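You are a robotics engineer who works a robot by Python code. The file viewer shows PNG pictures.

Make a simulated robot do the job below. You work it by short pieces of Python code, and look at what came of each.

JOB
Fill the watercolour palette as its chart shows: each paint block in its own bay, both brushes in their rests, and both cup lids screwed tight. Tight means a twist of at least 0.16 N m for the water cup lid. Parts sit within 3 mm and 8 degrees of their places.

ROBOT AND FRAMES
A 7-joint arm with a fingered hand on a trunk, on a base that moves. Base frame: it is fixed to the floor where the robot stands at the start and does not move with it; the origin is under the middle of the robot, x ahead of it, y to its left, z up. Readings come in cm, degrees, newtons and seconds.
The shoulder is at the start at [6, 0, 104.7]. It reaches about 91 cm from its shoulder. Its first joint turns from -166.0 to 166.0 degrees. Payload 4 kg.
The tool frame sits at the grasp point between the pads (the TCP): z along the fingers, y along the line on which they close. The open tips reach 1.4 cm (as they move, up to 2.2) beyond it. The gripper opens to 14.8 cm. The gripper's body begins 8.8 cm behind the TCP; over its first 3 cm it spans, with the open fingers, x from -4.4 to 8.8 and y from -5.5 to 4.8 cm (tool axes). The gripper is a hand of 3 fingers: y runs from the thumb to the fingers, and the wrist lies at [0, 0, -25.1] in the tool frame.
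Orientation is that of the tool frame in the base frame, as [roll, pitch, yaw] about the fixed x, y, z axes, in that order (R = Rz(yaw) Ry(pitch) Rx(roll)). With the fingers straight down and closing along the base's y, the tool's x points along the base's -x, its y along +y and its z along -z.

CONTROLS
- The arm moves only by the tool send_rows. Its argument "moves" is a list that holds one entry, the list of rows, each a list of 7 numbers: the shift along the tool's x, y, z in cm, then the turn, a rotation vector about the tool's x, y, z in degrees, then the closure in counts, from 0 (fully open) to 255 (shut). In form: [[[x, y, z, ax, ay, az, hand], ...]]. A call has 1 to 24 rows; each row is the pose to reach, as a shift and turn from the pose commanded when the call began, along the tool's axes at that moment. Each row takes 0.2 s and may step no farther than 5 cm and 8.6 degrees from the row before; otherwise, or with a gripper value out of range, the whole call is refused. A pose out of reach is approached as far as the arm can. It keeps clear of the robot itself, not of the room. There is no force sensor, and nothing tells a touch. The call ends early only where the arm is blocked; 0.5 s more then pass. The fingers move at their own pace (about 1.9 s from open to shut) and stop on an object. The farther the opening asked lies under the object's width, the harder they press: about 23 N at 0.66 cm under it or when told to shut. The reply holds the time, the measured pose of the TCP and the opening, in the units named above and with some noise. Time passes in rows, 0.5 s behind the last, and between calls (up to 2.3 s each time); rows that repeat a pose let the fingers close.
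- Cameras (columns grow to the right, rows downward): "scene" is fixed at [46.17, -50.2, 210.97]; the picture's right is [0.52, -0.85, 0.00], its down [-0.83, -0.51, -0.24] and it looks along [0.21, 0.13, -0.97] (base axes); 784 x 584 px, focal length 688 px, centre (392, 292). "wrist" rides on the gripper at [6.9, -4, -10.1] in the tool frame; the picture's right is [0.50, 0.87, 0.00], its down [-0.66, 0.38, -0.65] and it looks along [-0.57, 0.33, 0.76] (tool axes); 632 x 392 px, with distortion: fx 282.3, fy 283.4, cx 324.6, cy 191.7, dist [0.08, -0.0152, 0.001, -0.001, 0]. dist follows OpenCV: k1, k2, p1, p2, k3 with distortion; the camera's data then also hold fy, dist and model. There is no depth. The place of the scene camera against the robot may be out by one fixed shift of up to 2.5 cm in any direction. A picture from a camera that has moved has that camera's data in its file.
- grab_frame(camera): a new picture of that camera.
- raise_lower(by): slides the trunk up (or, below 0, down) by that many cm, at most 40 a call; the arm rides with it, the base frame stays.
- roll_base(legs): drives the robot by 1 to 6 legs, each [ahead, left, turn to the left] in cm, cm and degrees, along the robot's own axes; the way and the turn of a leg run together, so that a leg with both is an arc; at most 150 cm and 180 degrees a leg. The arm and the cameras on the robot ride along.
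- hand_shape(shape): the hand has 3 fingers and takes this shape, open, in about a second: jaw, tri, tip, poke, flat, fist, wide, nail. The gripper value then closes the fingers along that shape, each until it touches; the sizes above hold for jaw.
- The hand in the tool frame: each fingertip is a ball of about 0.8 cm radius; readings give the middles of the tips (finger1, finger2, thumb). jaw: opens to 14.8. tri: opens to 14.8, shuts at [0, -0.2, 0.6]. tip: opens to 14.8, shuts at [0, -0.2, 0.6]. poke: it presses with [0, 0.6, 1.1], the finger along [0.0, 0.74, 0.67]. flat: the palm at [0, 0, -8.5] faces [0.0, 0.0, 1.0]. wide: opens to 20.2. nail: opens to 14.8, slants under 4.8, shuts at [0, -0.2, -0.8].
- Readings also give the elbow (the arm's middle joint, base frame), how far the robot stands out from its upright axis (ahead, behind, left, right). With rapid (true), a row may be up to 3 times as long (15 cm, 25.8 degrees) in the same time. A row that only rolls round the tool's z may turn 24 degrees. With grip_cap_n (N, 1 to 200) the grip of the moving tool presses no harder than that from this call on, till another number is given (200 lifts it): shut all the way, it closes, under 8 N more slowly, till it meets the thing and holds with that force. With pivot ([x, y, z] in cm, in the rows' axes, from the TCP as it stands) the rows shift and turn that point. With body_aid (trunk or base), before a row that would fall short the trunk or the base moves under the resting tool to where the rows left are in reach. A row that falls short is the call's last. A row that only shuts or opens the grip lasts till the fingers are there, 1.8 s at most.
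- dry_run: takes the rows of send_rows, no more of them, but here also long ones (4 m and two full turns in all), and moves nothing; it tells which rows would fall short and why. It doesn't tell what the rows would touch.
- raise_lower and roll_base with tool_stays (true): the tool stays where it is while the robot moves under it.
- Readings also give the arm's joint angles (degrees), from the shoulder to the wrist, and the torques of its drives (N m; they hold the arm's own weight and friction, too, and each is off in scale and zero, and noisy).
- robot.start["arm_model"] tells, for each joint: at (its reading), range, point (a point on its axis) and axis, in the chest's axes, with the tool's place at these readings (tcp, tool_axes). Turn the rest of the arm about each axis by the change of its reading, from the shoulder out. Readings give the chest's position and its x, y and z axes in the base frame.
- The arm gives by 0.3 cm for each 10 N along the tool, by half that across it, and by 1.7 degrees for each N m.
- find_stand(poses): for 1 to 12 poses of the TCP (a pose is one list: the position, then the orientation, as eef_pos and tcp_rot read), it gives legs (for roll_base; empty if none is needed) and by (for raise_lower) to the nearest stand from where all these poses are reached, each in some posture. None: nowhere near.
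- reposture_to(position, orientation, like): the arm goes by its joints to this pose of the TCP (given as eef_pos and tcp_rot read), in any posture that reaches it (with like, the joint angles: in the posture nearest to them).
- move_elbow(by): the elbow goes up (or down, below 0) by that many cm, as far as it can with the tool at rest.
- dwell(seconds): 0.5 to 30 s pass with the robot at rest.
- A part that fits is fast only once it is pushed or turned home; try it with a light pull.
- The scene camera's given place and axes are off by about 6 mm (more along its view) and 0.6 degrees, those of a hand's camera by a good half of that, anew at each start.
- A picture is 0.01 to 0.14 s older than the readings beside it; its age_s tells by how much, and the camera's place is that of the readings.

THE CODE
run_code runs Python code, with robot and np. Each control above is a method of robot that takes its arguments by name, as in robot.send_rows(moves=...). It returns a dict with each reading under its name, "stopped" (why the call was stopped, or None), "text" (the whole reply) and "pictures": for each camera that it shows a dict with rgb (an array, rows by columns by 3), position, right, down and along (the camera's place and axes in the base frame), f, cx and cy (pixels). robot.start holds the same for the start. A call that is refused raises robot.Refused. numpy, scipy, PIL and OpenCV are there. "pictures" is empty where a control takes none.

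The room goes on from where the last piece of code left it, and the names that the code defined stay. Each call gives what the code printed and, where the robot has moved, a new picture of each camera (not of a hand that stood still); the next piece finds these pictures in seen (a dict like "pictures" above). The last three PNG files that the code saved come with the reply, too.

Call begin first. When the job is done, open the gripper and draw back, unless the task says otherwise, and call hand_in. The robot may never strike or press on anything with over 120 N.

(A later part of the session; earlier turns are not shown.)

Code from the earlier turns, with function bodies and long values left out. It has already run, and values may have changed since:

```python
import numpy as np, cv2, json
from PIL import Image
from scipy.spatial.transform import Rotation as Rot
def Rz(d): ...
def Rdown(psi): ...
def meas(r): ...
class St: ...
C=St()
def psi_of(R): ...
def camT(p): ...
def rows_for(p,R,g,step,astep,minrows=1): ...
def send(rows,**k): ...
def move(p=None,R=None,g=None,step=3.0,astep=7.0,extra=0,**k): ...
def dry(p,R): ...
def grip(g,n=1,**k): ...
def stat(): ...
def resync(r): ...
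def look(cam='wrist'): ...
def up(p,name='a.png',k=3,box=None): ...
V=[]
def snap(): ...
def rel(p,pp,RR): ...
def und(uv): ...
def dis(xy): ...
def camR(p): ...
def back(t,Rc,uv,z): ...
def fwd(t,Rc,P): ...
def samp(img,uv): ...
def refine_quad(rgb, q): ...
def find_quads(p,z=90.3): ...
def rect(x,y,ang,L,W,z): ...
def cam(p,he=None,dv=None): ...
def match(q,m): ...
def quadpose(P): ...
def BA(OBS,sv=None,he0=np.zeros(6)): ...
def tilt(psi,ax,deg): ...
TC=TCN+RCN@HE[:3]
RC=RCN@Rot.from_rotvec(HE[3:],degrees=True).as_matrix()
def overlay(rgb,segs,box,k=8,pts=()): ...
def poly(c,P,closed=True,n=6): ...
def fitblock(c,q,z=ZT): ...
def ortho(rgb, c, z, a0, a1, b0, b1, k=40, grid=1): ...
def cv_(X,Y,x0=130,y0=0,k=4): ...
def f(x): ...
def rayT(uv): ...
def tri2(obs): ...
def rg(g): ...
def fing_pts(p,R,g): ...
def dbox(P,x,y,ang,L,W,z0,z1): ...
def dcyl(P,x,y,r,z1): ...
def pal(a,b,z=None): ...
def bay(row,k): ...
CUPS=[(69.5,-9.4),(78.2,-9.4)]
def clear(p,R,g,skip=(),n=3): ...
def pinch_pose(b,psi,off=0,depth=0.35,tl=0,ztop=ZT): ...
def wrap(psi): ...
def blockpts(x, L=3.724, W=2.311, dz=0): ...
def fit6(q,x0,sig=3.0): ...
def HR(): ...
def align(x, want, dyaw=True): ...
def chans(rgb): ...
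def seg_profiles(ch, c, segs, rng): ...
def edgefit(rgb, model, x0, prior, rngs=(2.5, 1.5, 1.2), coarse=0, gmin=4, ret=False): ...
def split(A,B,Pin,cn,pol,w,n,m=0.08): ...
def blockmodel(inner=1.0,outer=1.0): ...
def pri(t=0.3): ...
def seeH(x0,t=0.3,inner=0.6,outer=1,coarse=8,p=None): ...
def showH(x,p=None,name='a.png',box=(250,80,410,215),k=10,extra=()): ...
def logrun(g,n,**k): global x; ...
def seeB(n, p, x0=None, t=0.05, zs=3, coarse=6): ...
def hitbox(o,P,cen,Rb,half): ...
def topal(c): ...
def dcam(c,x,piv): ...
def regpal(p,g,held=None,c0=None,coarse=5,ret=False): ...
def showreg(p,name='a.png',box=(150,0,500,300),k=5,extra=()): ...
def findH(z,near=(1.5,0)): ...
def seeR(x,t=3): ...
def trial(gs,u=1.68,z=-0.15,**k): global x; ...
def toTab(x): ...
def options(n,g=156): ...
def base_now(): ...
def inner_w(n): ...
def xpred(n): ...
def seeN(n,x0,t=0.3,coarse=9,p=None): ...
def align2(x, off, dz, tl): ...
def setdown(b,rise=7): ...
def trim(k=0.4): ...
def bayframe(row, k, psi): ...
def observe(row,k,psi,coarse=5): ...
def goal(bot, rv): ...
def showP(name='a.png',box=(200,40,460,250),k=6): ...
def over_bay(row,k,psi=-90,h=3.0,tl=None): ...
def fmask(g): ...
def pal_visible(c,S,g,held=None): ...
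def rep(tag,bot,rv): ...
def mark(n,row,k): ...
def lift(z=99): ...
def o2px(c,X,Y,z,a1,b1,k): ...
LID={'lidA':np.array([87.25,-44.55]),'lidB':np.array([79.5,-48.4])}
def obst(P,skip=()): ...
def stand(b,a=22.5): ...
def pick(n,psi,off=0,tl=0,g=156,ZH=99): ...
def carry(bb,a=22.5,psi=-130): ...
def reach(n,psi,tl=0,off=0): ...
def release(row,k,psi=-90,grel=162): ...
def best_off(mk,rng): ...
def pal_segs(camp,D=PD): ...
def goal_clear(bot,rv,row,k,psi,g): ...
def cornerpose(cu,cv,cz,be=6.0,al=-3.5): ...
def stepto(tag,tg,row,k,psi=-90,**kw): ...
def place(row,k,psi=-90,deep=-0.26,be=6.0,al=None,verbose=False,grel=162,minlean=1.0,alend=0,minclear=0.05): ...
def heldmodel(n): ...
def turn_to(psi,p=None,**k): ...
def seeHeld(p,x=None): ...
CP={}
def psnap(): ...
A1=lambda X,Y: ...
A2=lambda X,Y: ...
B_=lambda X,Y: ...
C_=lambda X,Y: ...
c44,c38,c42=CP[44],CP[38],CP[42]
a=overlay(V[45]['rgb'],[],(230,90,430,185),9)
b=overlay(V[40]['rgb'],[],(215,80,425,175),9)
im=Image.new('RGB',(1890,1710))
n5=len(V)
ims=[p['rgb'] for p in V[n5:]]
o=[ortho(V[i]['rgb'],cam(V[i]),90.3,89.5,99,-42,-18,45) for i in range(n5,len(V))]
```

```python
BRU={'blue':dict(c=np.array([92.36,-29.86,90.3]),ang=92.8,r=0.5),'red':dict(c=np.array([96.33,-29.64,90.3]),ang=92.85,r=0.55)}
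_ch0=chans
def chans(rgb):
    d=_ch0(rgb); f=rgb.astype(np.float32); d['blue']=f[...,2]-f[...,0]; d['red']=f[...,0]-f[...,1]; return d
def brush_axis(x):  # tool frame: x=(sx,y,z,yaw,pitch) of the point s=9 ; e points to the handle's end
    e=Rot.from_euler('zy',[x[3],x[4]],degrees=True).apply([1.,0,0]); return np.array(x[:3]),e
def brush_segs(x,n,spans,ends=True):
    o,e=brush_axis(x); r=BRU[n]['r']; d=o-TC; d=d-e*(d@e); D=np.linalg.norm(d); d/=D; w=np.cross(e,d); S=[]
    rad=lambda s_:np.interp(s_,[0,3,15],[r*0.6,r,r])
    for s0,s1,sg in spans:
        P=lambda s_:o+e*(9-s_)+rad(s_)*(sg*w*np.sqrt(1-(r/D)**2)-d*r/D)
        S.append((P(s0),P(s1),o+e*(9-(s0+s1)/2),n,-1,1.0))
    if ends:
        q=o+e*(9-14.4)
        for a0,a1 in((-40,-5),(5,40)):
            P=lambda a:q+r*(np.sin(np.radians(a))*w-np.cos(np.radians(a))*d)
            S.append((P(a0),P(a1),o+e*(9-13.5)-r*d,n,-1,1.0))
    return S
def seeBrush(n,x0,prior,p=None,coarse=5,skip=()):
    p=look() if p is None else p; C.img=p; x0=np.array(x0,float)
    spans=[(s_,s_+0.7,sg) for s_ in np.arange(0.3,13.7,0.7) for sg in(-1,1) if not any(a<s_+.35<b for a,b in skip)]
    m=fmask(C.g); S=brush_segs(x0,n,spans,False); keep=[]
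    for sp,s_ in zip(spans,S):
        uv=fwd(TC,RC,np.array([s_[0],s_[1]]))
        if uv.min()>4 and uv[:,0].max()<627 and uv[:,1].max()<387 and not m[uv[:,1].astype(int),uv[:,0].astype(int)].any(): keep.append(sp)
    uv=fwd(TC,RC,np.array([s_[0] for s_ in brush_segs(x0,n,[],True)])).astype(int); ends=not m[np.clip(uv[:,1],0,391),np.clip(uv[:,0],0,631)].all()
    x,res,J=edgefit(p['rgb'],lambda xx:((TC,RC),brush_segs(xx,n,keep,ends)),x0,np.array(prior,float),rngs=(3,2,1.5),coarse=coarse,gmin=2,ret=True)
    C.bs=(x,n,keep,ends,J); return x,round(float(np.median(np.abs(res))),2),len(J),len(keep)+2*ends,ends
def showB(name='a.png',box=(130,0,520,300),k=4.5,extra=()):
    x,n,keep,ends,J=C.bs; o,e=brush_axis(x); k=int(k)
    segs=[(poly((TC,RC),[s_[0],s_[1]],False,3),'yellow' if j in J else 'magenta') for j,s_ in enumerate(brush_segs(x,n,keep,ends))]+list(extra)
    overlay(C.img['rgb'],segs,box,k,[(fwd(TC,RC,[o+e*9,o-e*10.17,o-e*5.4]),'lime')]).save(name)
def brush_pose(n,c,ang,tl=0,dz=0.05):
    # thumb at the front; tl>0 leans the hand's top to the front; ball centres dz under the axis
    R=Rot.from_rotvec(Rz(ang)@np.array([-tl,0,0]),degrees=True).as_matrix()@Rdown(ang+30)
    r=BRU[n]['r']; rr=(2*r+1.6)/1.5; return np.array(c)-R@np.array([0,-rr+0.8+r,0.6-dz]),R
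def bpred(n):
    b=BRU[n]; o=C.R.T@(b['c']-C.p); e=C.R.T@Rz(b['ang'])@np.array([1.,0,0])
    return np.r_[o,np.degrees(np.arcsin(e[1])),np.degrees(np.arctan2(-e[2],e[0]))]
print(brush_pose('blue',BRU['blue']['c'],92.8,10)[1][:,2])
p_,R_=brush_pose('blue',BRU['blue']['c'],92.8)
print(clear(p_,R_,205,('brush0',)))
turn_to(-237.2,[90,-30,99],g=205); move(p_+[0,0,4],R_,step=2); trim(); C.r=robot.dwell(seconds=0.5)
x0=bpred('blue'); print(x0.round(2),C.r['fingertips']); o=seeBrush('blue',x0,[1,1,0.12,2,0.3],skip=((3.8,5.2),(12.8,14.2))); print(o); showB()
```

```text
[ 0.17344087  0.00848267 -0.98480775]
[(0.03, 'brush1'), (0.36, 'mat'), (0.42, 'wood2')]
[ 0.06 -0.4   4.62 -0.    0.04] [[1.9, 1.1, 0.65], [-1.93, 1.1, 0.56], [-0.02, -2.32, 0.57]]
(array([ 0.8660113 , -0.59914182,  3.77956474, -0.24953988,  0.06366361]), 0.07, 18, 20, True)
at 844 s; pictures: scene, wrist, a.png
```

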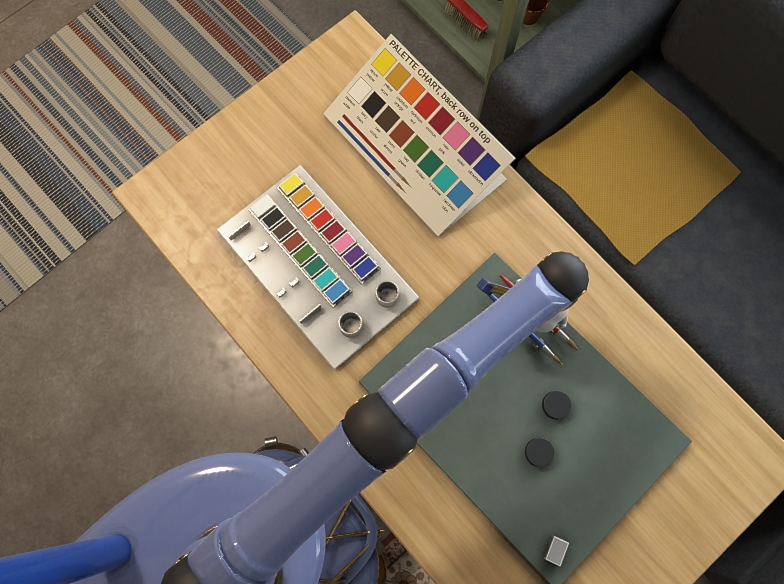

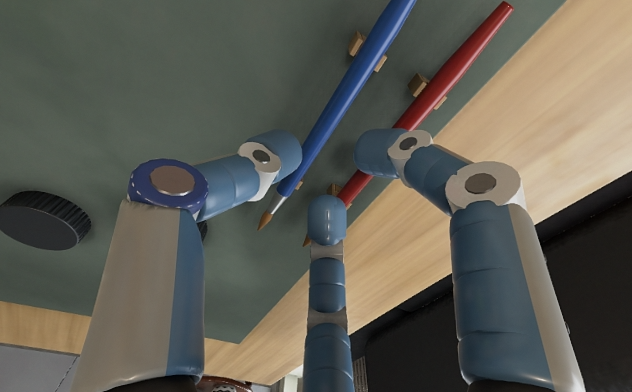

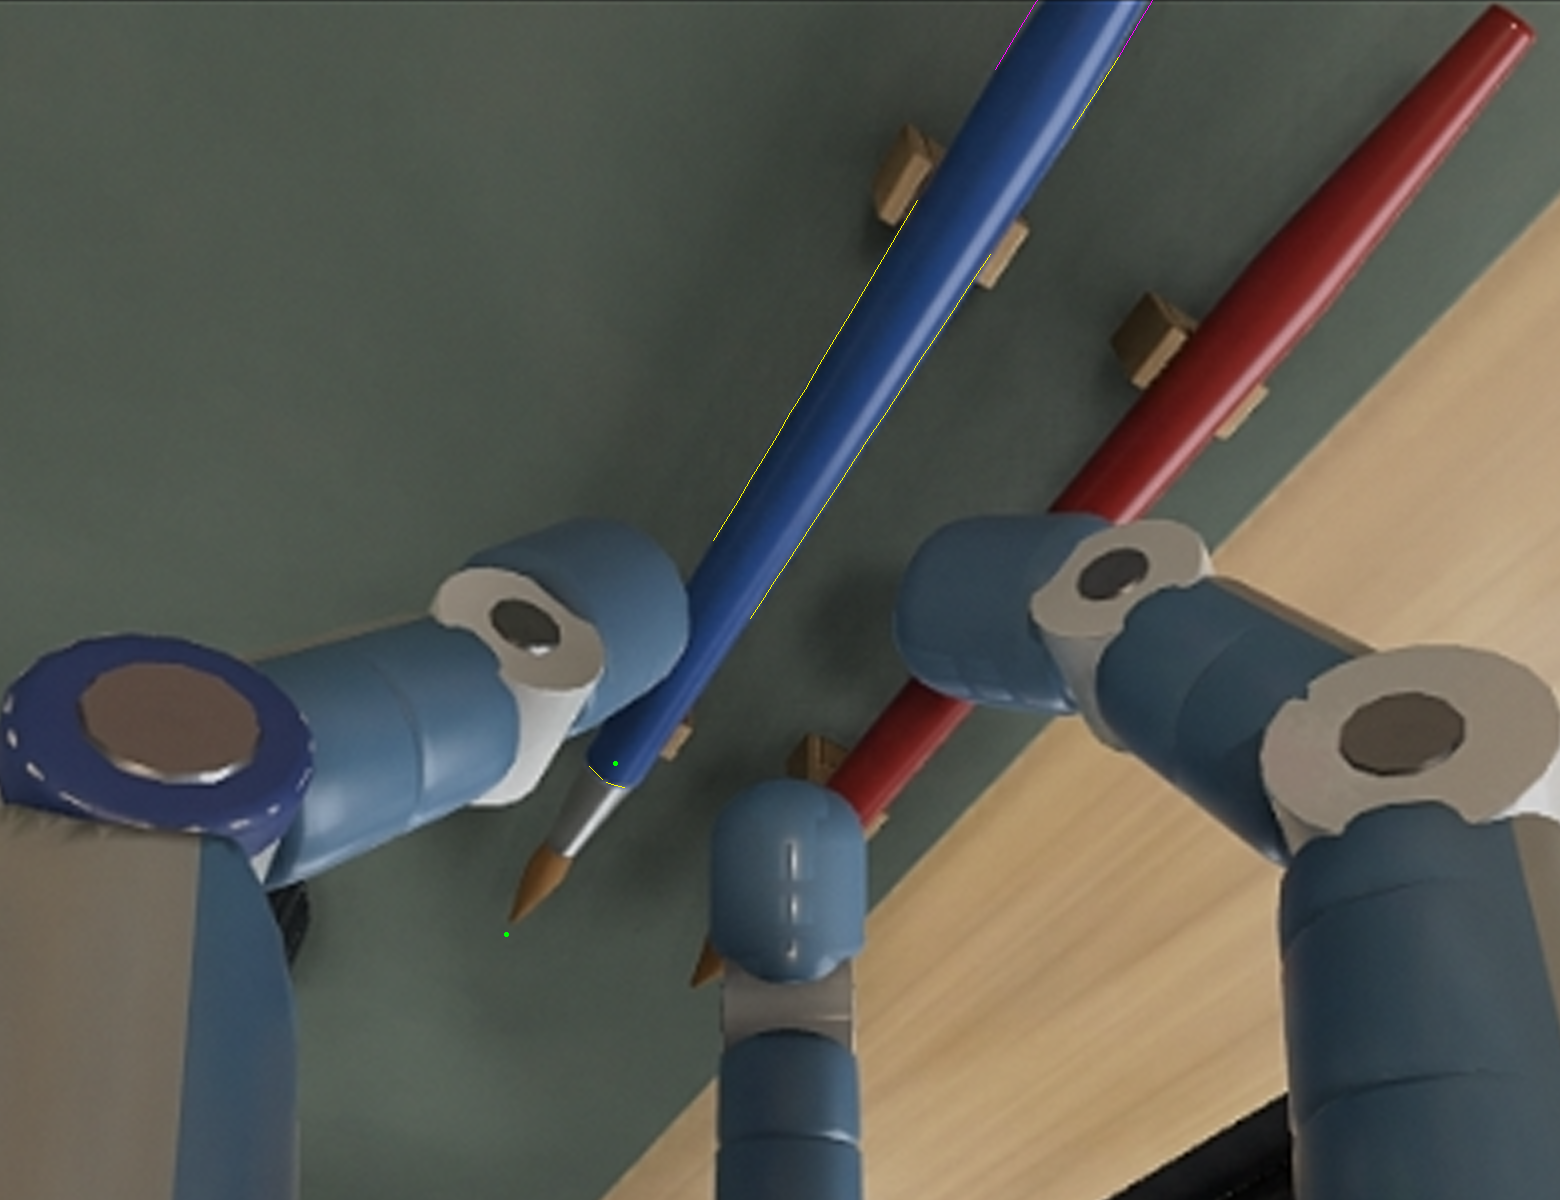

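```python
BRU['blue']['r']=0.54; BR=[]
_ob1=obst
def obst(P,skip=()):
    D=_ob1(P,skip)
    for n,b in BRU.items():
        if n+'brush' in skip: continue
        e=Rz(b['ang'])@np.array([1.,0,0]); q=P-b['c']; t=np.clip(q@e,-10,9); D[n+'brush']=np.linalg.norm(q-t[:,None]*e,axis=1)-0.55
    return D
SK=((3.8,5.2),(12.8,14.2))
def brush_seen(n,zs=0.02):
    o=seeBrush(n,bpred(n),[1,1,zs,2,0.1],skip=SK); x=o[0]; oo,e=brush_axis(x); c=C.p+C.R@oo; d=C.R@e
    print(' seen',x.round(2),o[1:],'table',c.round(2),round(np.degrees(np.arctan2(d[1],d[0])),1)); return c,np.degrees(np.arctan2(d[1],d[0])),x
c,ang,x=brush_seen('blue'); print(C.p.round(2),meas(C.r)[0].round(2))
p_,R_=brush_pose('blue',c,ang,4); print(clear(p_,R_,207,('bluebrush',),4))
move(p_+[0,0,1.6],R_,step=1); trim(0.3); c,ang,x=brush_seen('blue'); showB('b.png')
p_,R_=brush_pose('blue',c,ang,4); move(p_,R_,step=0.5); trim(0.3); c,ang,x=brush_seen('blue'); stat(); showB()
```

```text
seen [ 0.15 -0.37  4.64 -0.13  0.03] (0.08, 20, 20, True) table [ 92.38 -29.77  90.28] 92.9
[ 92.76 -29.9   94.92] [ 92.74 -29.93  95.03]
[(0.23, 'mat'), (0.56, 'wood2'), (0.65, 'redbrush'), (0.68, 'wood3')]
 seen [-0.17 -0.52  2.16 -0.08 -0.  ] (0.08, 24, 24, True) table [ 92.39 -29.92  90.26] 92.9
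 seen [-0.07 -0.47  0.65 -0.16 -0.  ] (0.09, 21, 21, True) table [ 92.41 -29.97  90.18] 93.0
t 846.2 cmd [ 92.83 -29.88  90.86] 122.8 meas [ 92.92 -29.83  90.92] 122.6 zaxis [ 0.075  0.004 -0.997] open 2.98 q [-0.3, 61.6, -1.1, 51.5, 2.2, 63.1, -4.4]
at 846 s; pictures: scene, wrist, b.png, a.png
```

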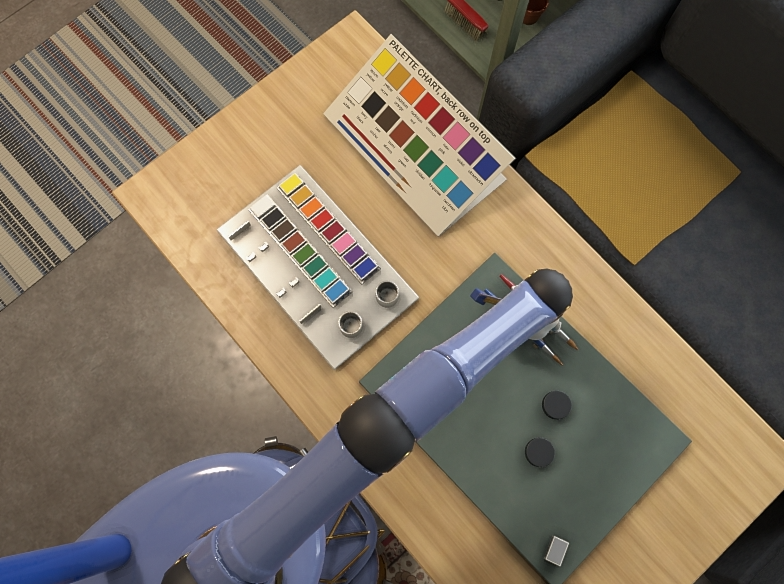

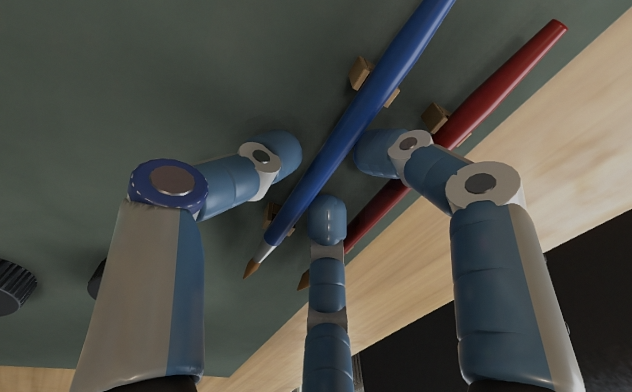

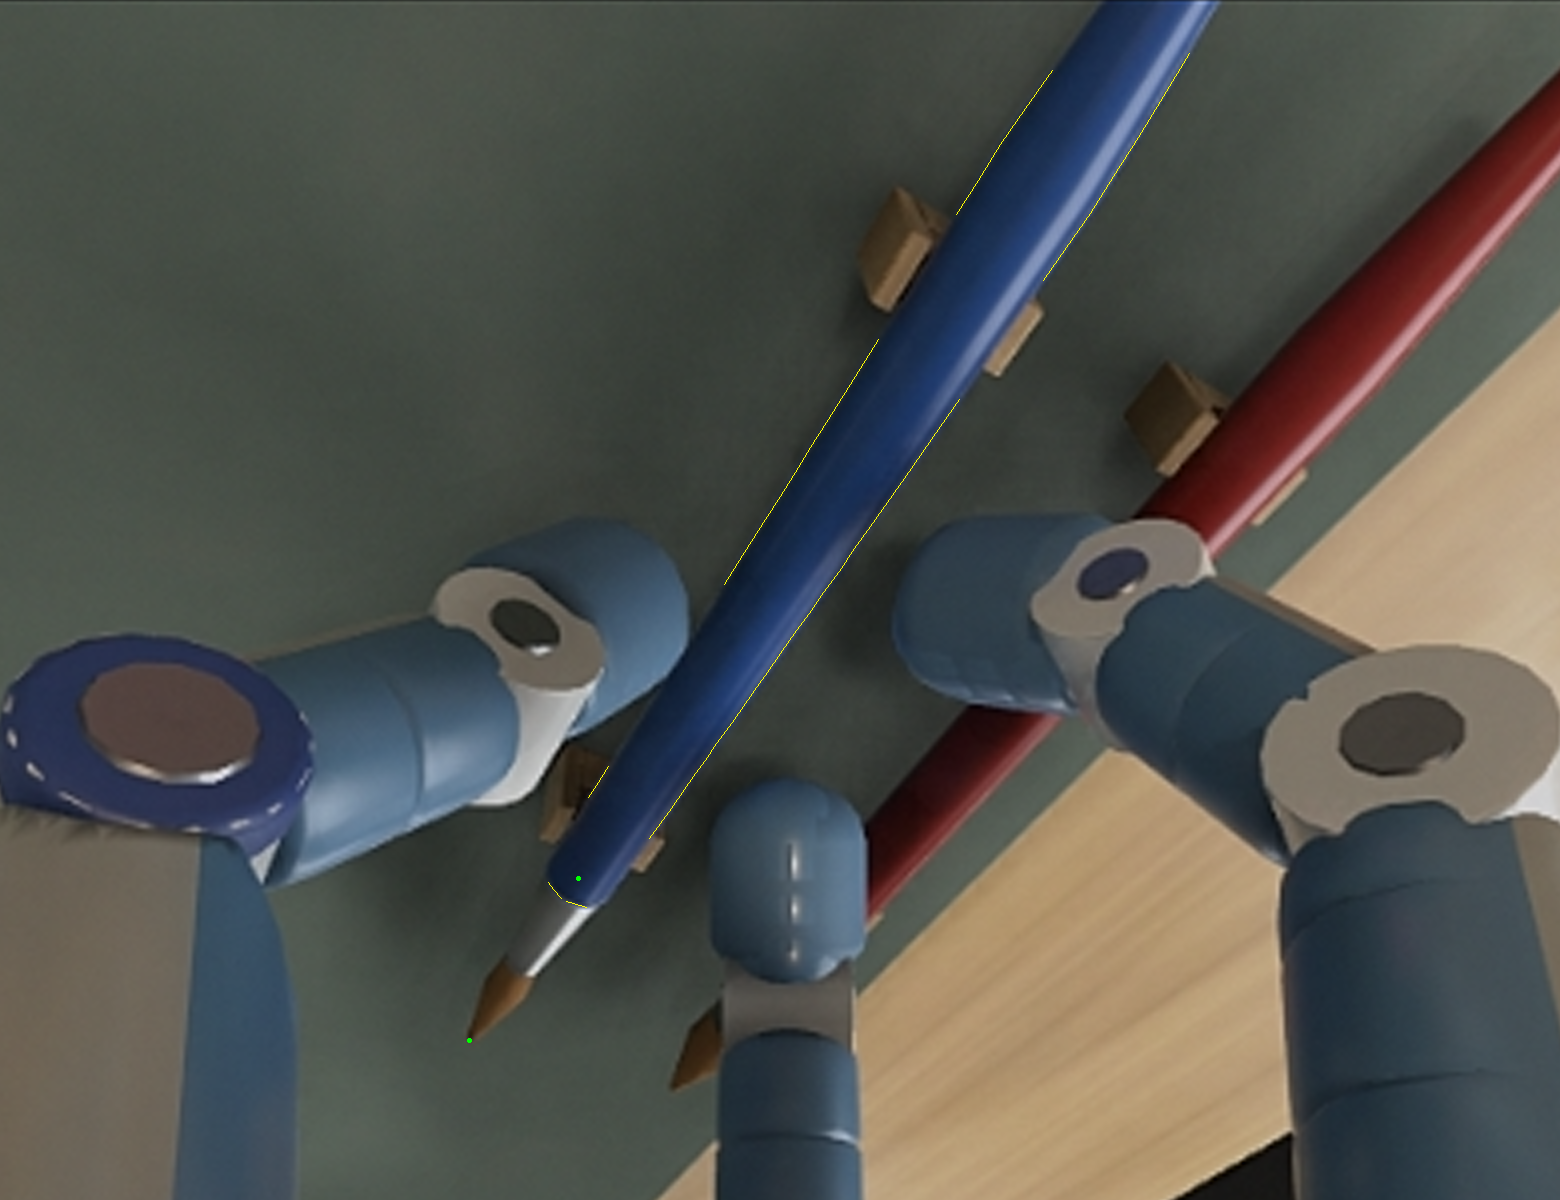

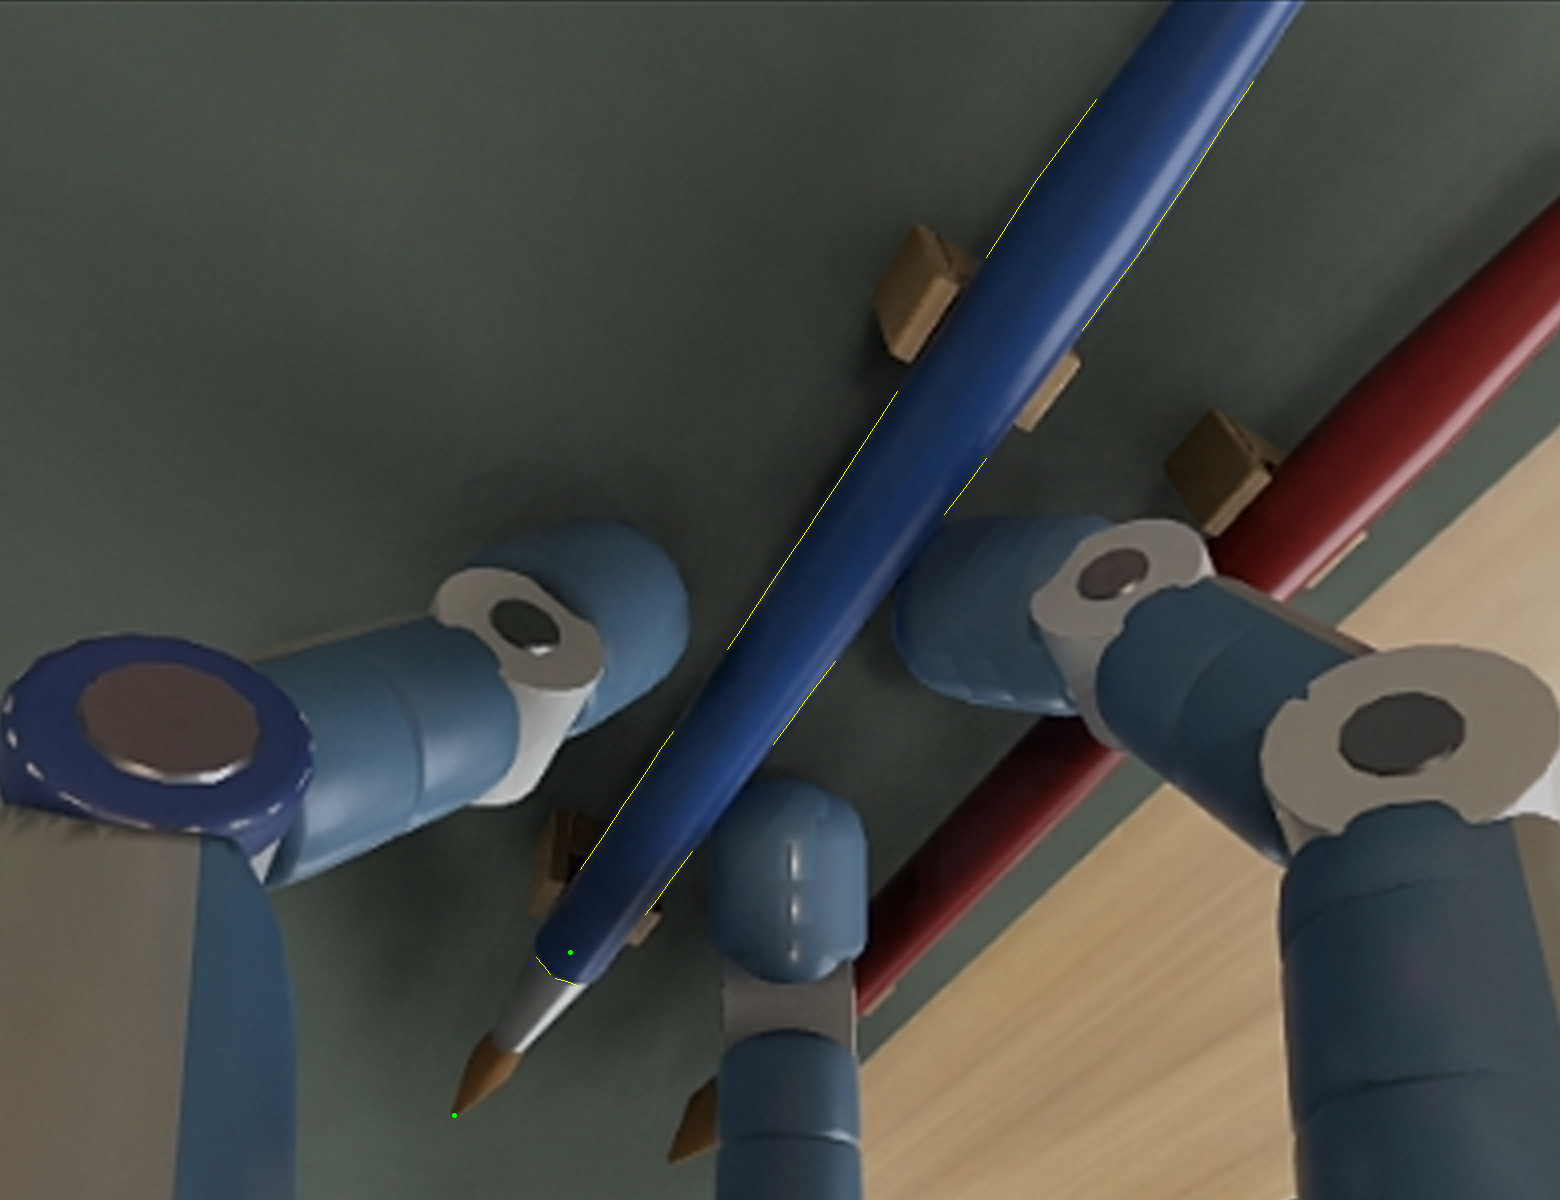

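```python
import inspect
stat()
```

```text
t 846.2 cmd [ 92.83 -29.88  90.86] 122.8 meas [ 92.92 -29.83  90.92] 122.6 zaxis [ 0.075  0.004 -0.997] open 2.98 q [-0.3, 61.6, -1.1, 51.5, 2.2, 63.1, -4.4]
at 846 s; pictures: none, as the robot has not moved
```

```python
c,ang,x=brush_seen('blue'); showB('a.png')
from PIL import Image
Image.fromarray(look('scene')['rgb']).resize((1568,1168),Image.LANCZOS).save('b.png')
print(BRU, SK, LID, CUPS)
```

```text
seen [-0.07 -0.47  0.64 -0.16 -0.  ] (0.1, 21, 21, True) table [ 92.41 -29.97  90.19] 93.0
{'blue': {'c': array([ 92.36, -29.86,  90.3 ]), 'ang': 92.8, 'r': 0.54}, 'red': {'c': array([ 96.33, -29.64,  90.3 ]), 'ang': 92.85, 'r': 0.55}} ((3.8, 5.2), (12.8, 14.2)) {'lidA': array([ 87.25, -44.55]), 'lidB': array([ 79.5, -48.4])} [(69.5, -9.4), (78.2, -9.4)]
at 846 s; pictures: a.png, b.png
```

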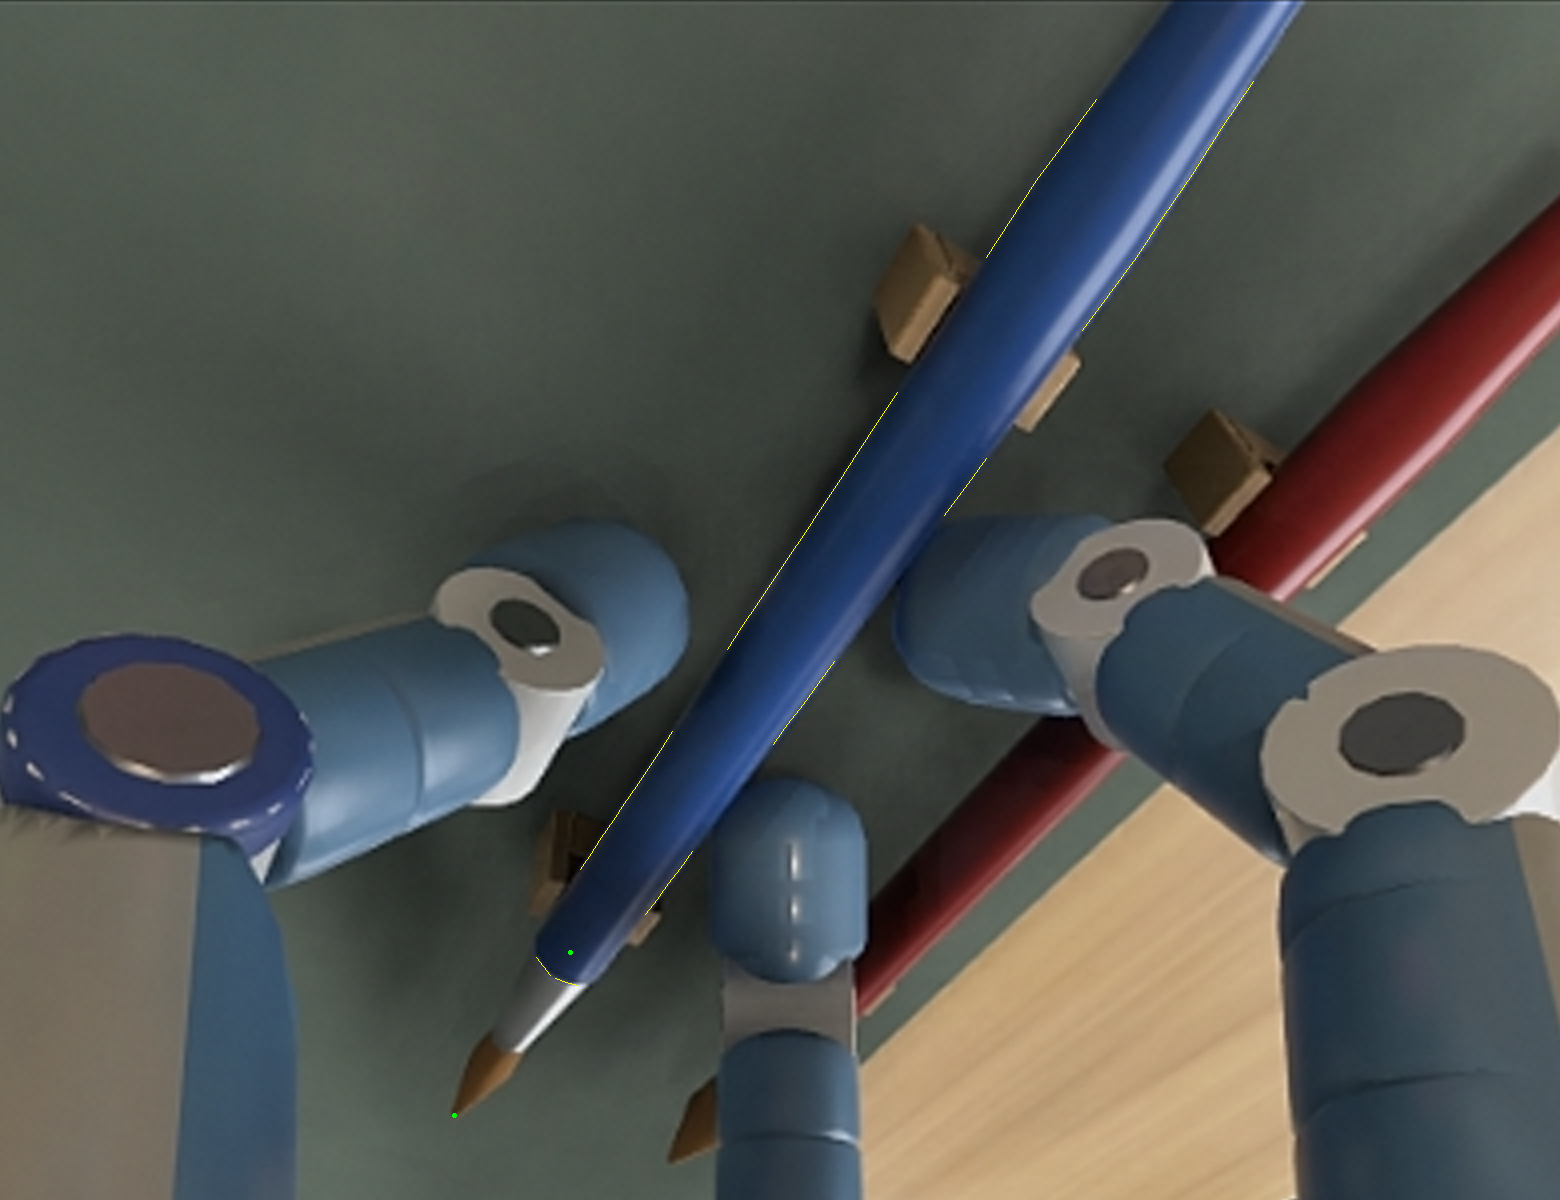

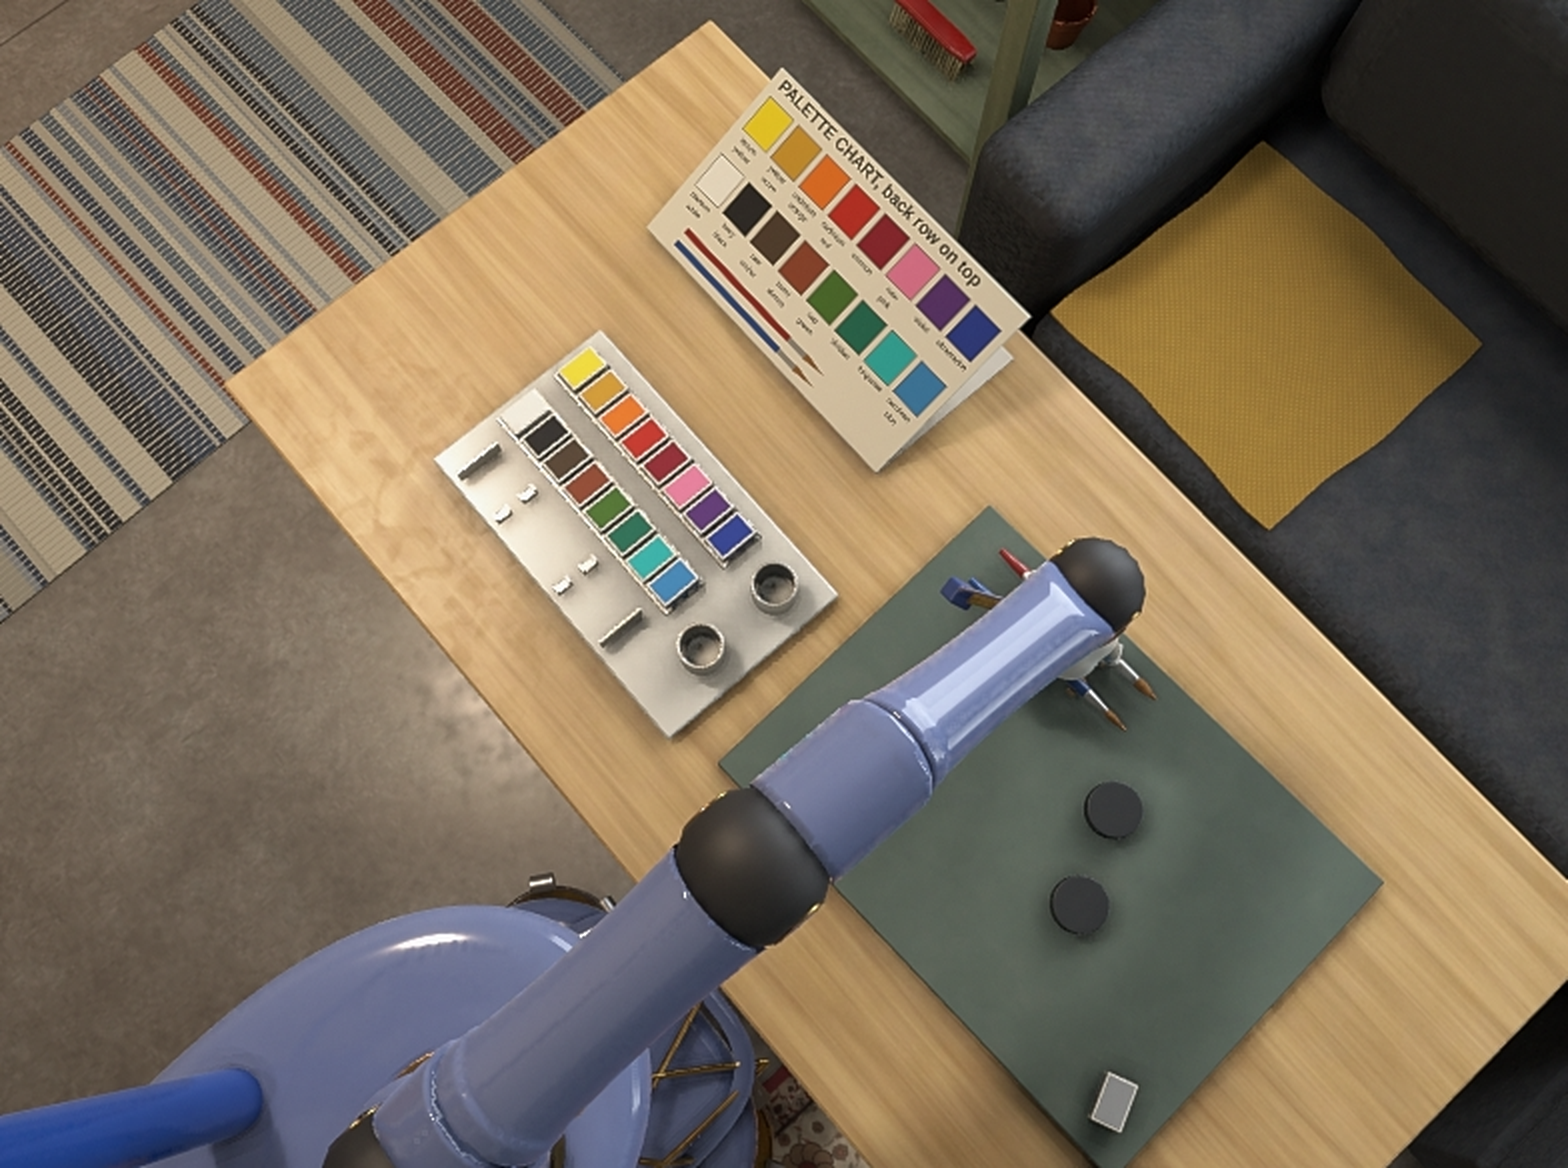

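```python
move(C.p+[0,0,-0.1],step=0.3)
grip(212); print(C.r['opening']); 
grip(219); print(C.r['opening'])
c,ang,x=brush_seen('blue')
grip(226,2); print(C.r['opening'])
c,ang,x=brush_seen('blue'); showB('a.png'); stat(); print(C.r['text'])
```

```text
2.14
2.03
 seen [-0.1  -0.5   0.52 -0.22 -0.  ] (0.13, 17, 17, True) table [ 92.38 -30.    90.21] 93.1
1.79
 seen [-0.18 -0.41  0.43 -0.22 -0.  ] (0.06, 16, 16, True) table [ 92.46 -30.08  90.31] 93.1
t 849.2 cmd [ 92.83 -29.88  90.76] 122.8 meas [ 92.75 -29.75  90.83] 122.6 zaxis [ 0.075  0.004 -0.997] open 1.79 q [-0.3, 61.7, -1.1, 51.6, 2.2, 62.9, -4.4]
clock: 849.2
eef_pos: [79.51, -56.26, 90.83]
tcp_rot: [175.7, 0.0, 75.2]
opening: 1.79
shape: jaw
fingertips: [[0.74, 0.53, 0.17], [-0.59, 0.45, 0.18], [-0.07, -1.51, 0.54]]
joint angles: [-0.3, 61.7, -1.1, 51.6, 2.2, 62.9, -4.4]
joint torques: [0.42, -14.72, -0.12, -6.49, -0.02, -0.05, -0.04]
elbow: [48.7, -47.24, 124.51]
joints allow a turn about the tool's z of: [190.0, -190.0]
trunk travel left (down, up): [-55.3, 3.7]
robot x, y, heading: [12.5, -36.03, -18.2]
stands out: [73.8, 34.1, 34.7, 31.6]
chest position: [12.68, -34.4, 112.06]
chest axes: [[0.9505, -0.3106, 0.0069], [0.3106, 0.9505, -0.0123], [-0.0027, 0.0138, 0.9999]]
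at 849 s; pictures: scene, wrist, a.png
```

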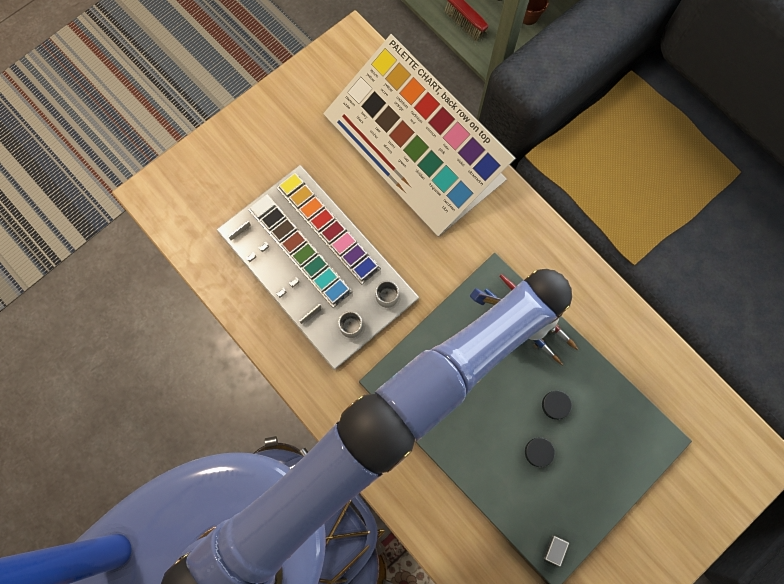

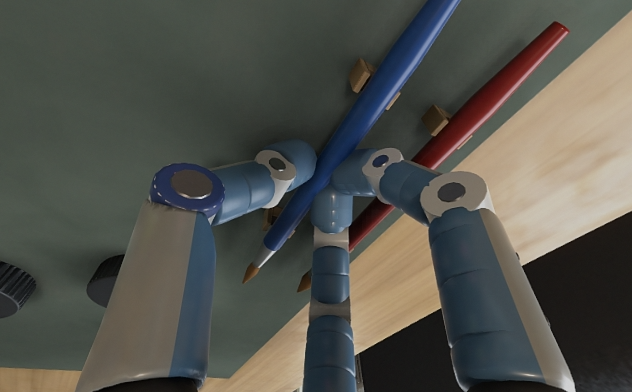

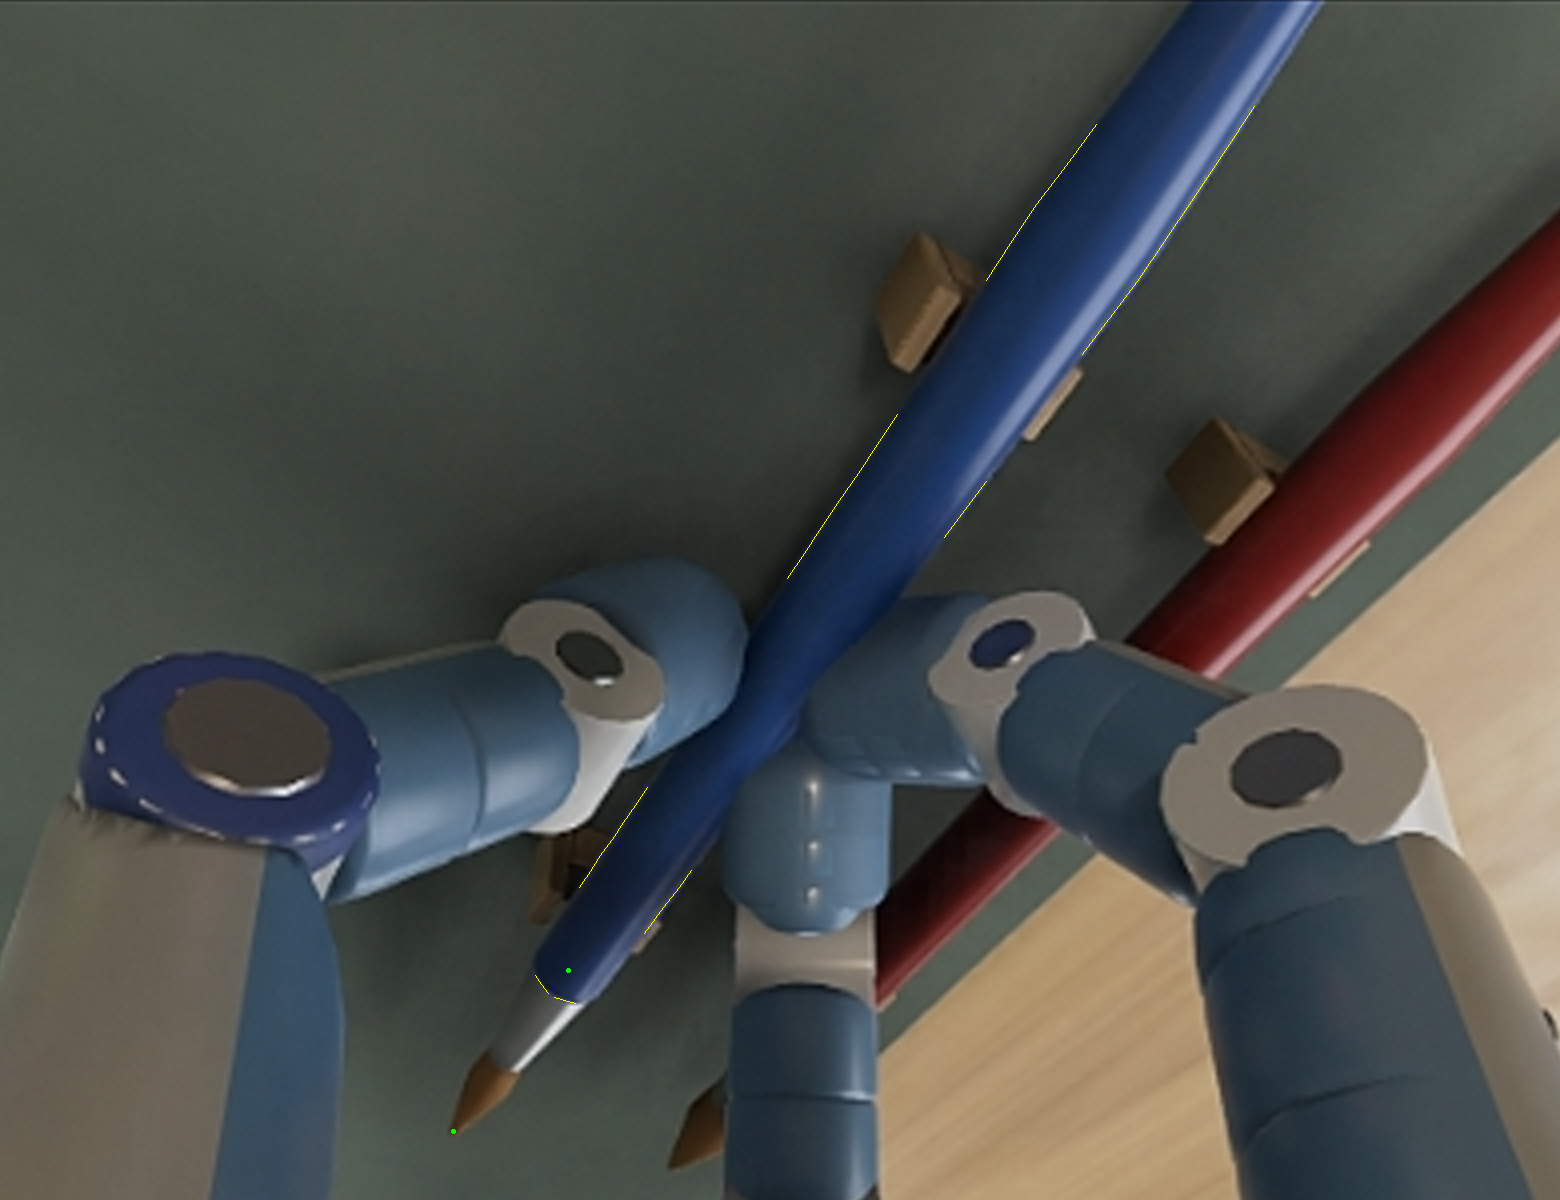

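```python
r=robot.dwell(seconds=0.5); C.r=r
print(r['fingertips'],r['opening'],r['joint torques'],meas(r)[0])
p=look()
segs=[]
for t in r['fingertips']:
    t=np.array(t); d=t-TC; D=np.linalg.norm(d); d/=D; u=np.cross(d,[0,0,1]); u/=np.linalg.norm(u); v=np.cross(d,u)
    segs.append((fwd(TC,RC,np.array([t+0.8*(np.cos(a)*u+np.sin(a)*v) for a in np.linspace(0,2*np.pi,40)])),'yellow'))
overlay(p['rgb'],segs,(230,100,430,290),8,[]).save('a.png')
```

```text
[[0.81, 0.55, 0.38], [-0.78, 0.64, 0.29], [0.02, -1.6, 0.55]] 1.71 [0.57, -14.43, -0.12, -6.66, -0.01, -0.09, -0.02] [ 92.73820586 -29.75000459  90.84      ]
at 850 s; pictures: scene, wrist, a.png
```

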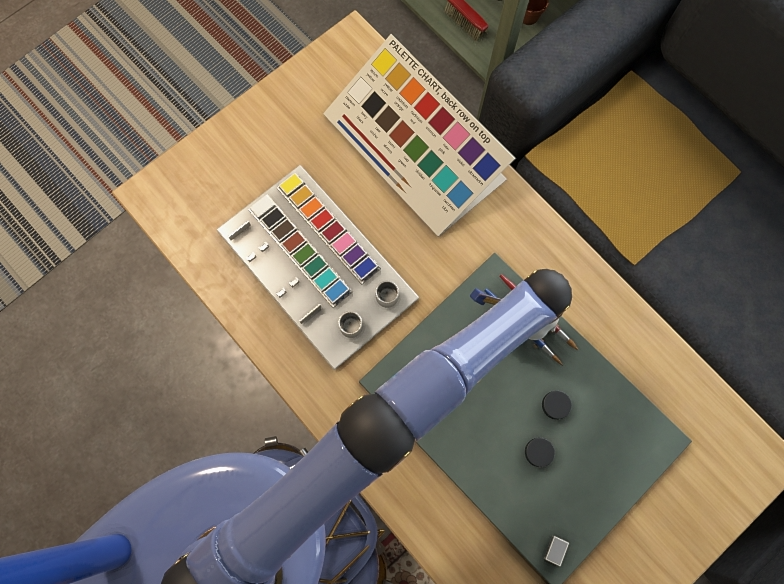

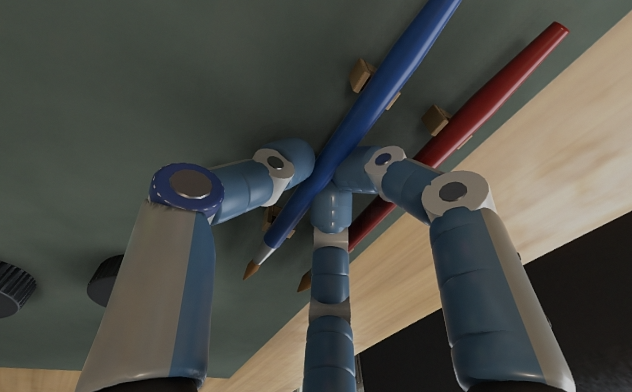

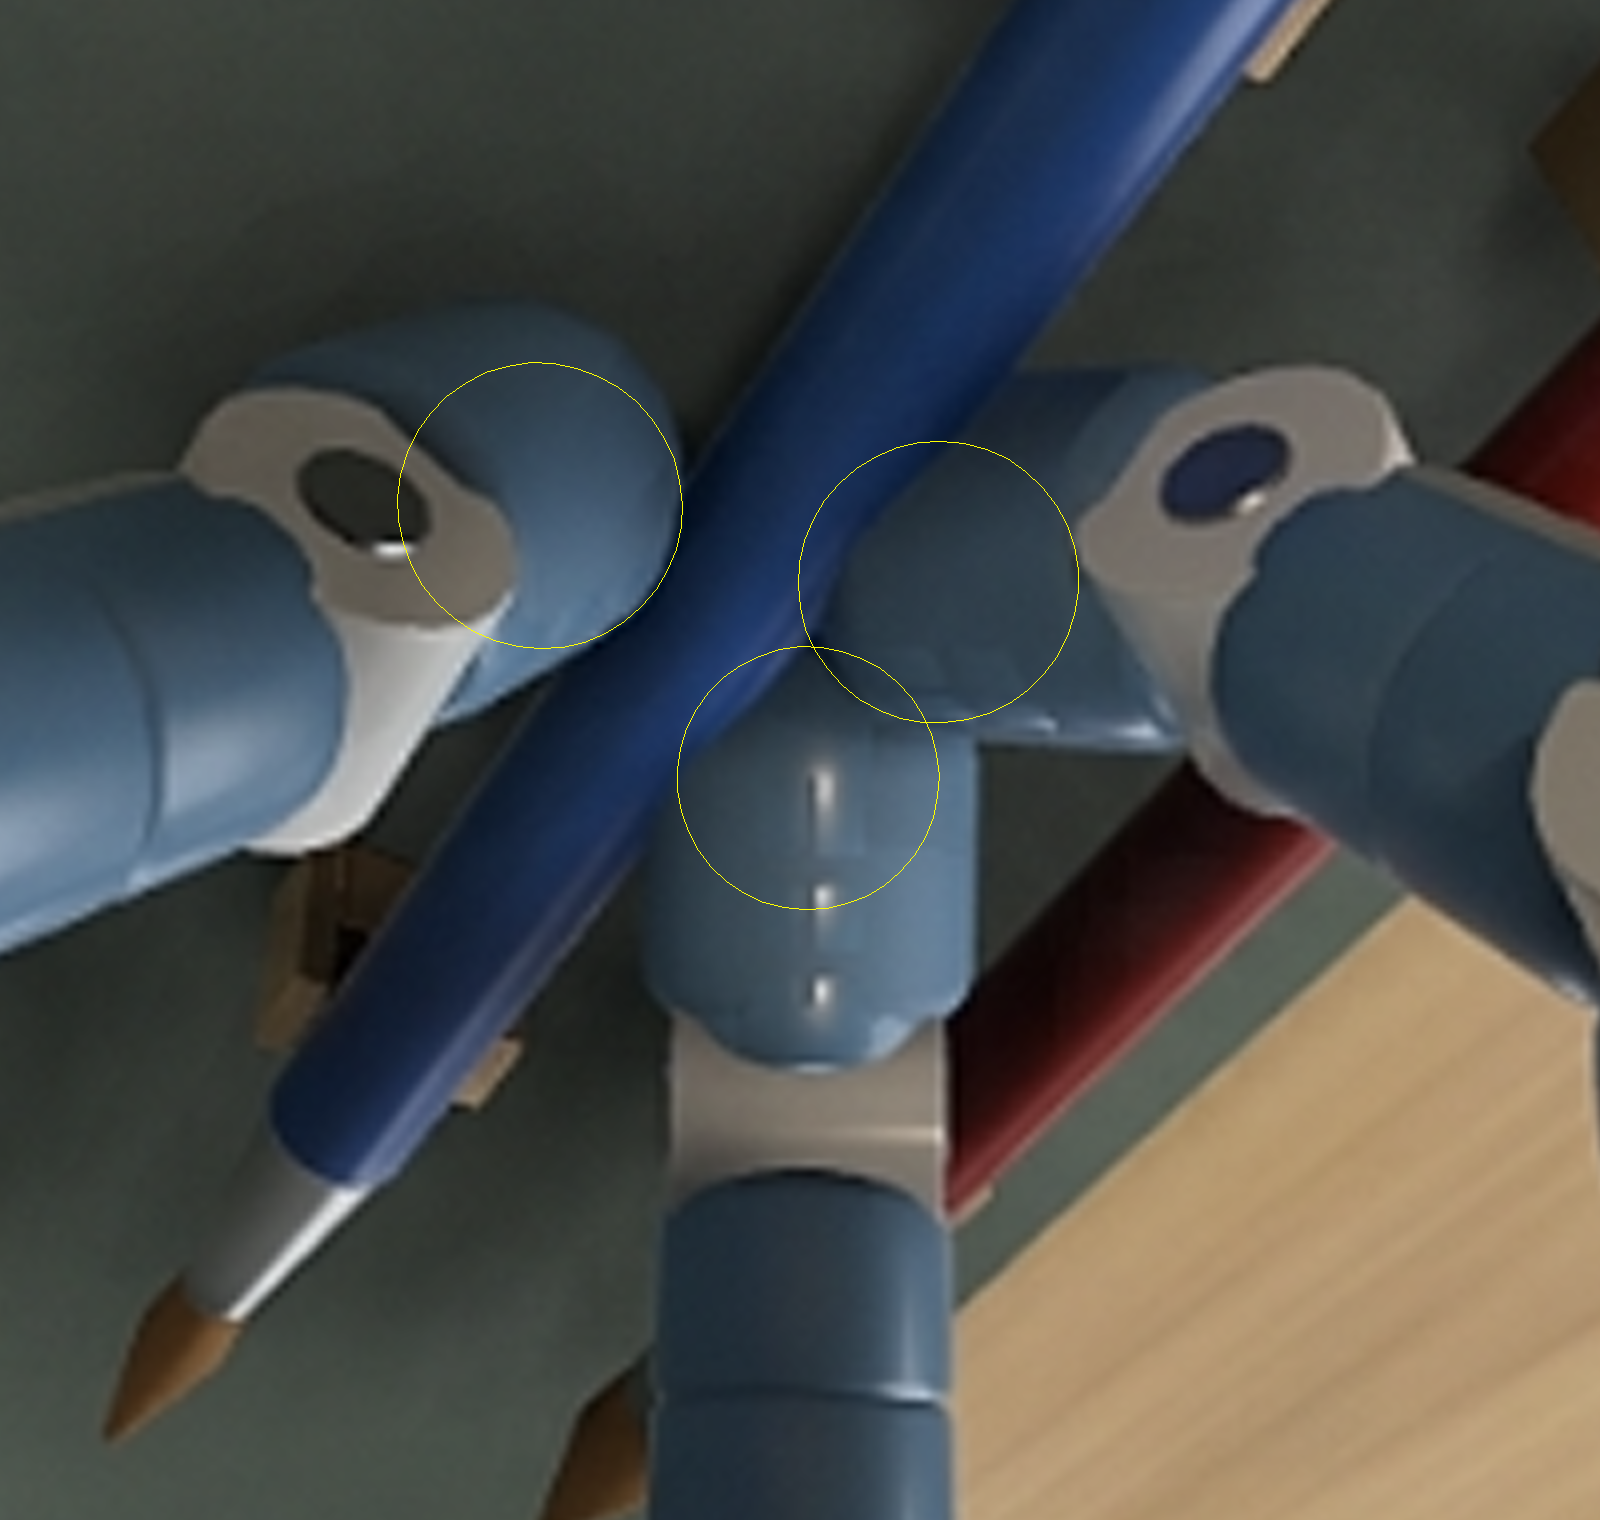

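```python
x0=C.bs[0].copy()
move(C.p+[0,0,0.5],step=0.25)
o=seeBrush('blue',x0,[1,1,0.02,2,2],skip=SK); print(o[0].round(2),o[1:],C.r['fingertips']); showB('a.png')
```

```text
[-0.17 -0.47  0.61  1.18  1.5 ] (0.07, 17, 17, True) [[1.33, 0.68, 0.57], [-1.32, 0.66, 0.67], [0.0, -1.74, 0.56]]
at 851 s; pictures: scene, wrist, a.png
```

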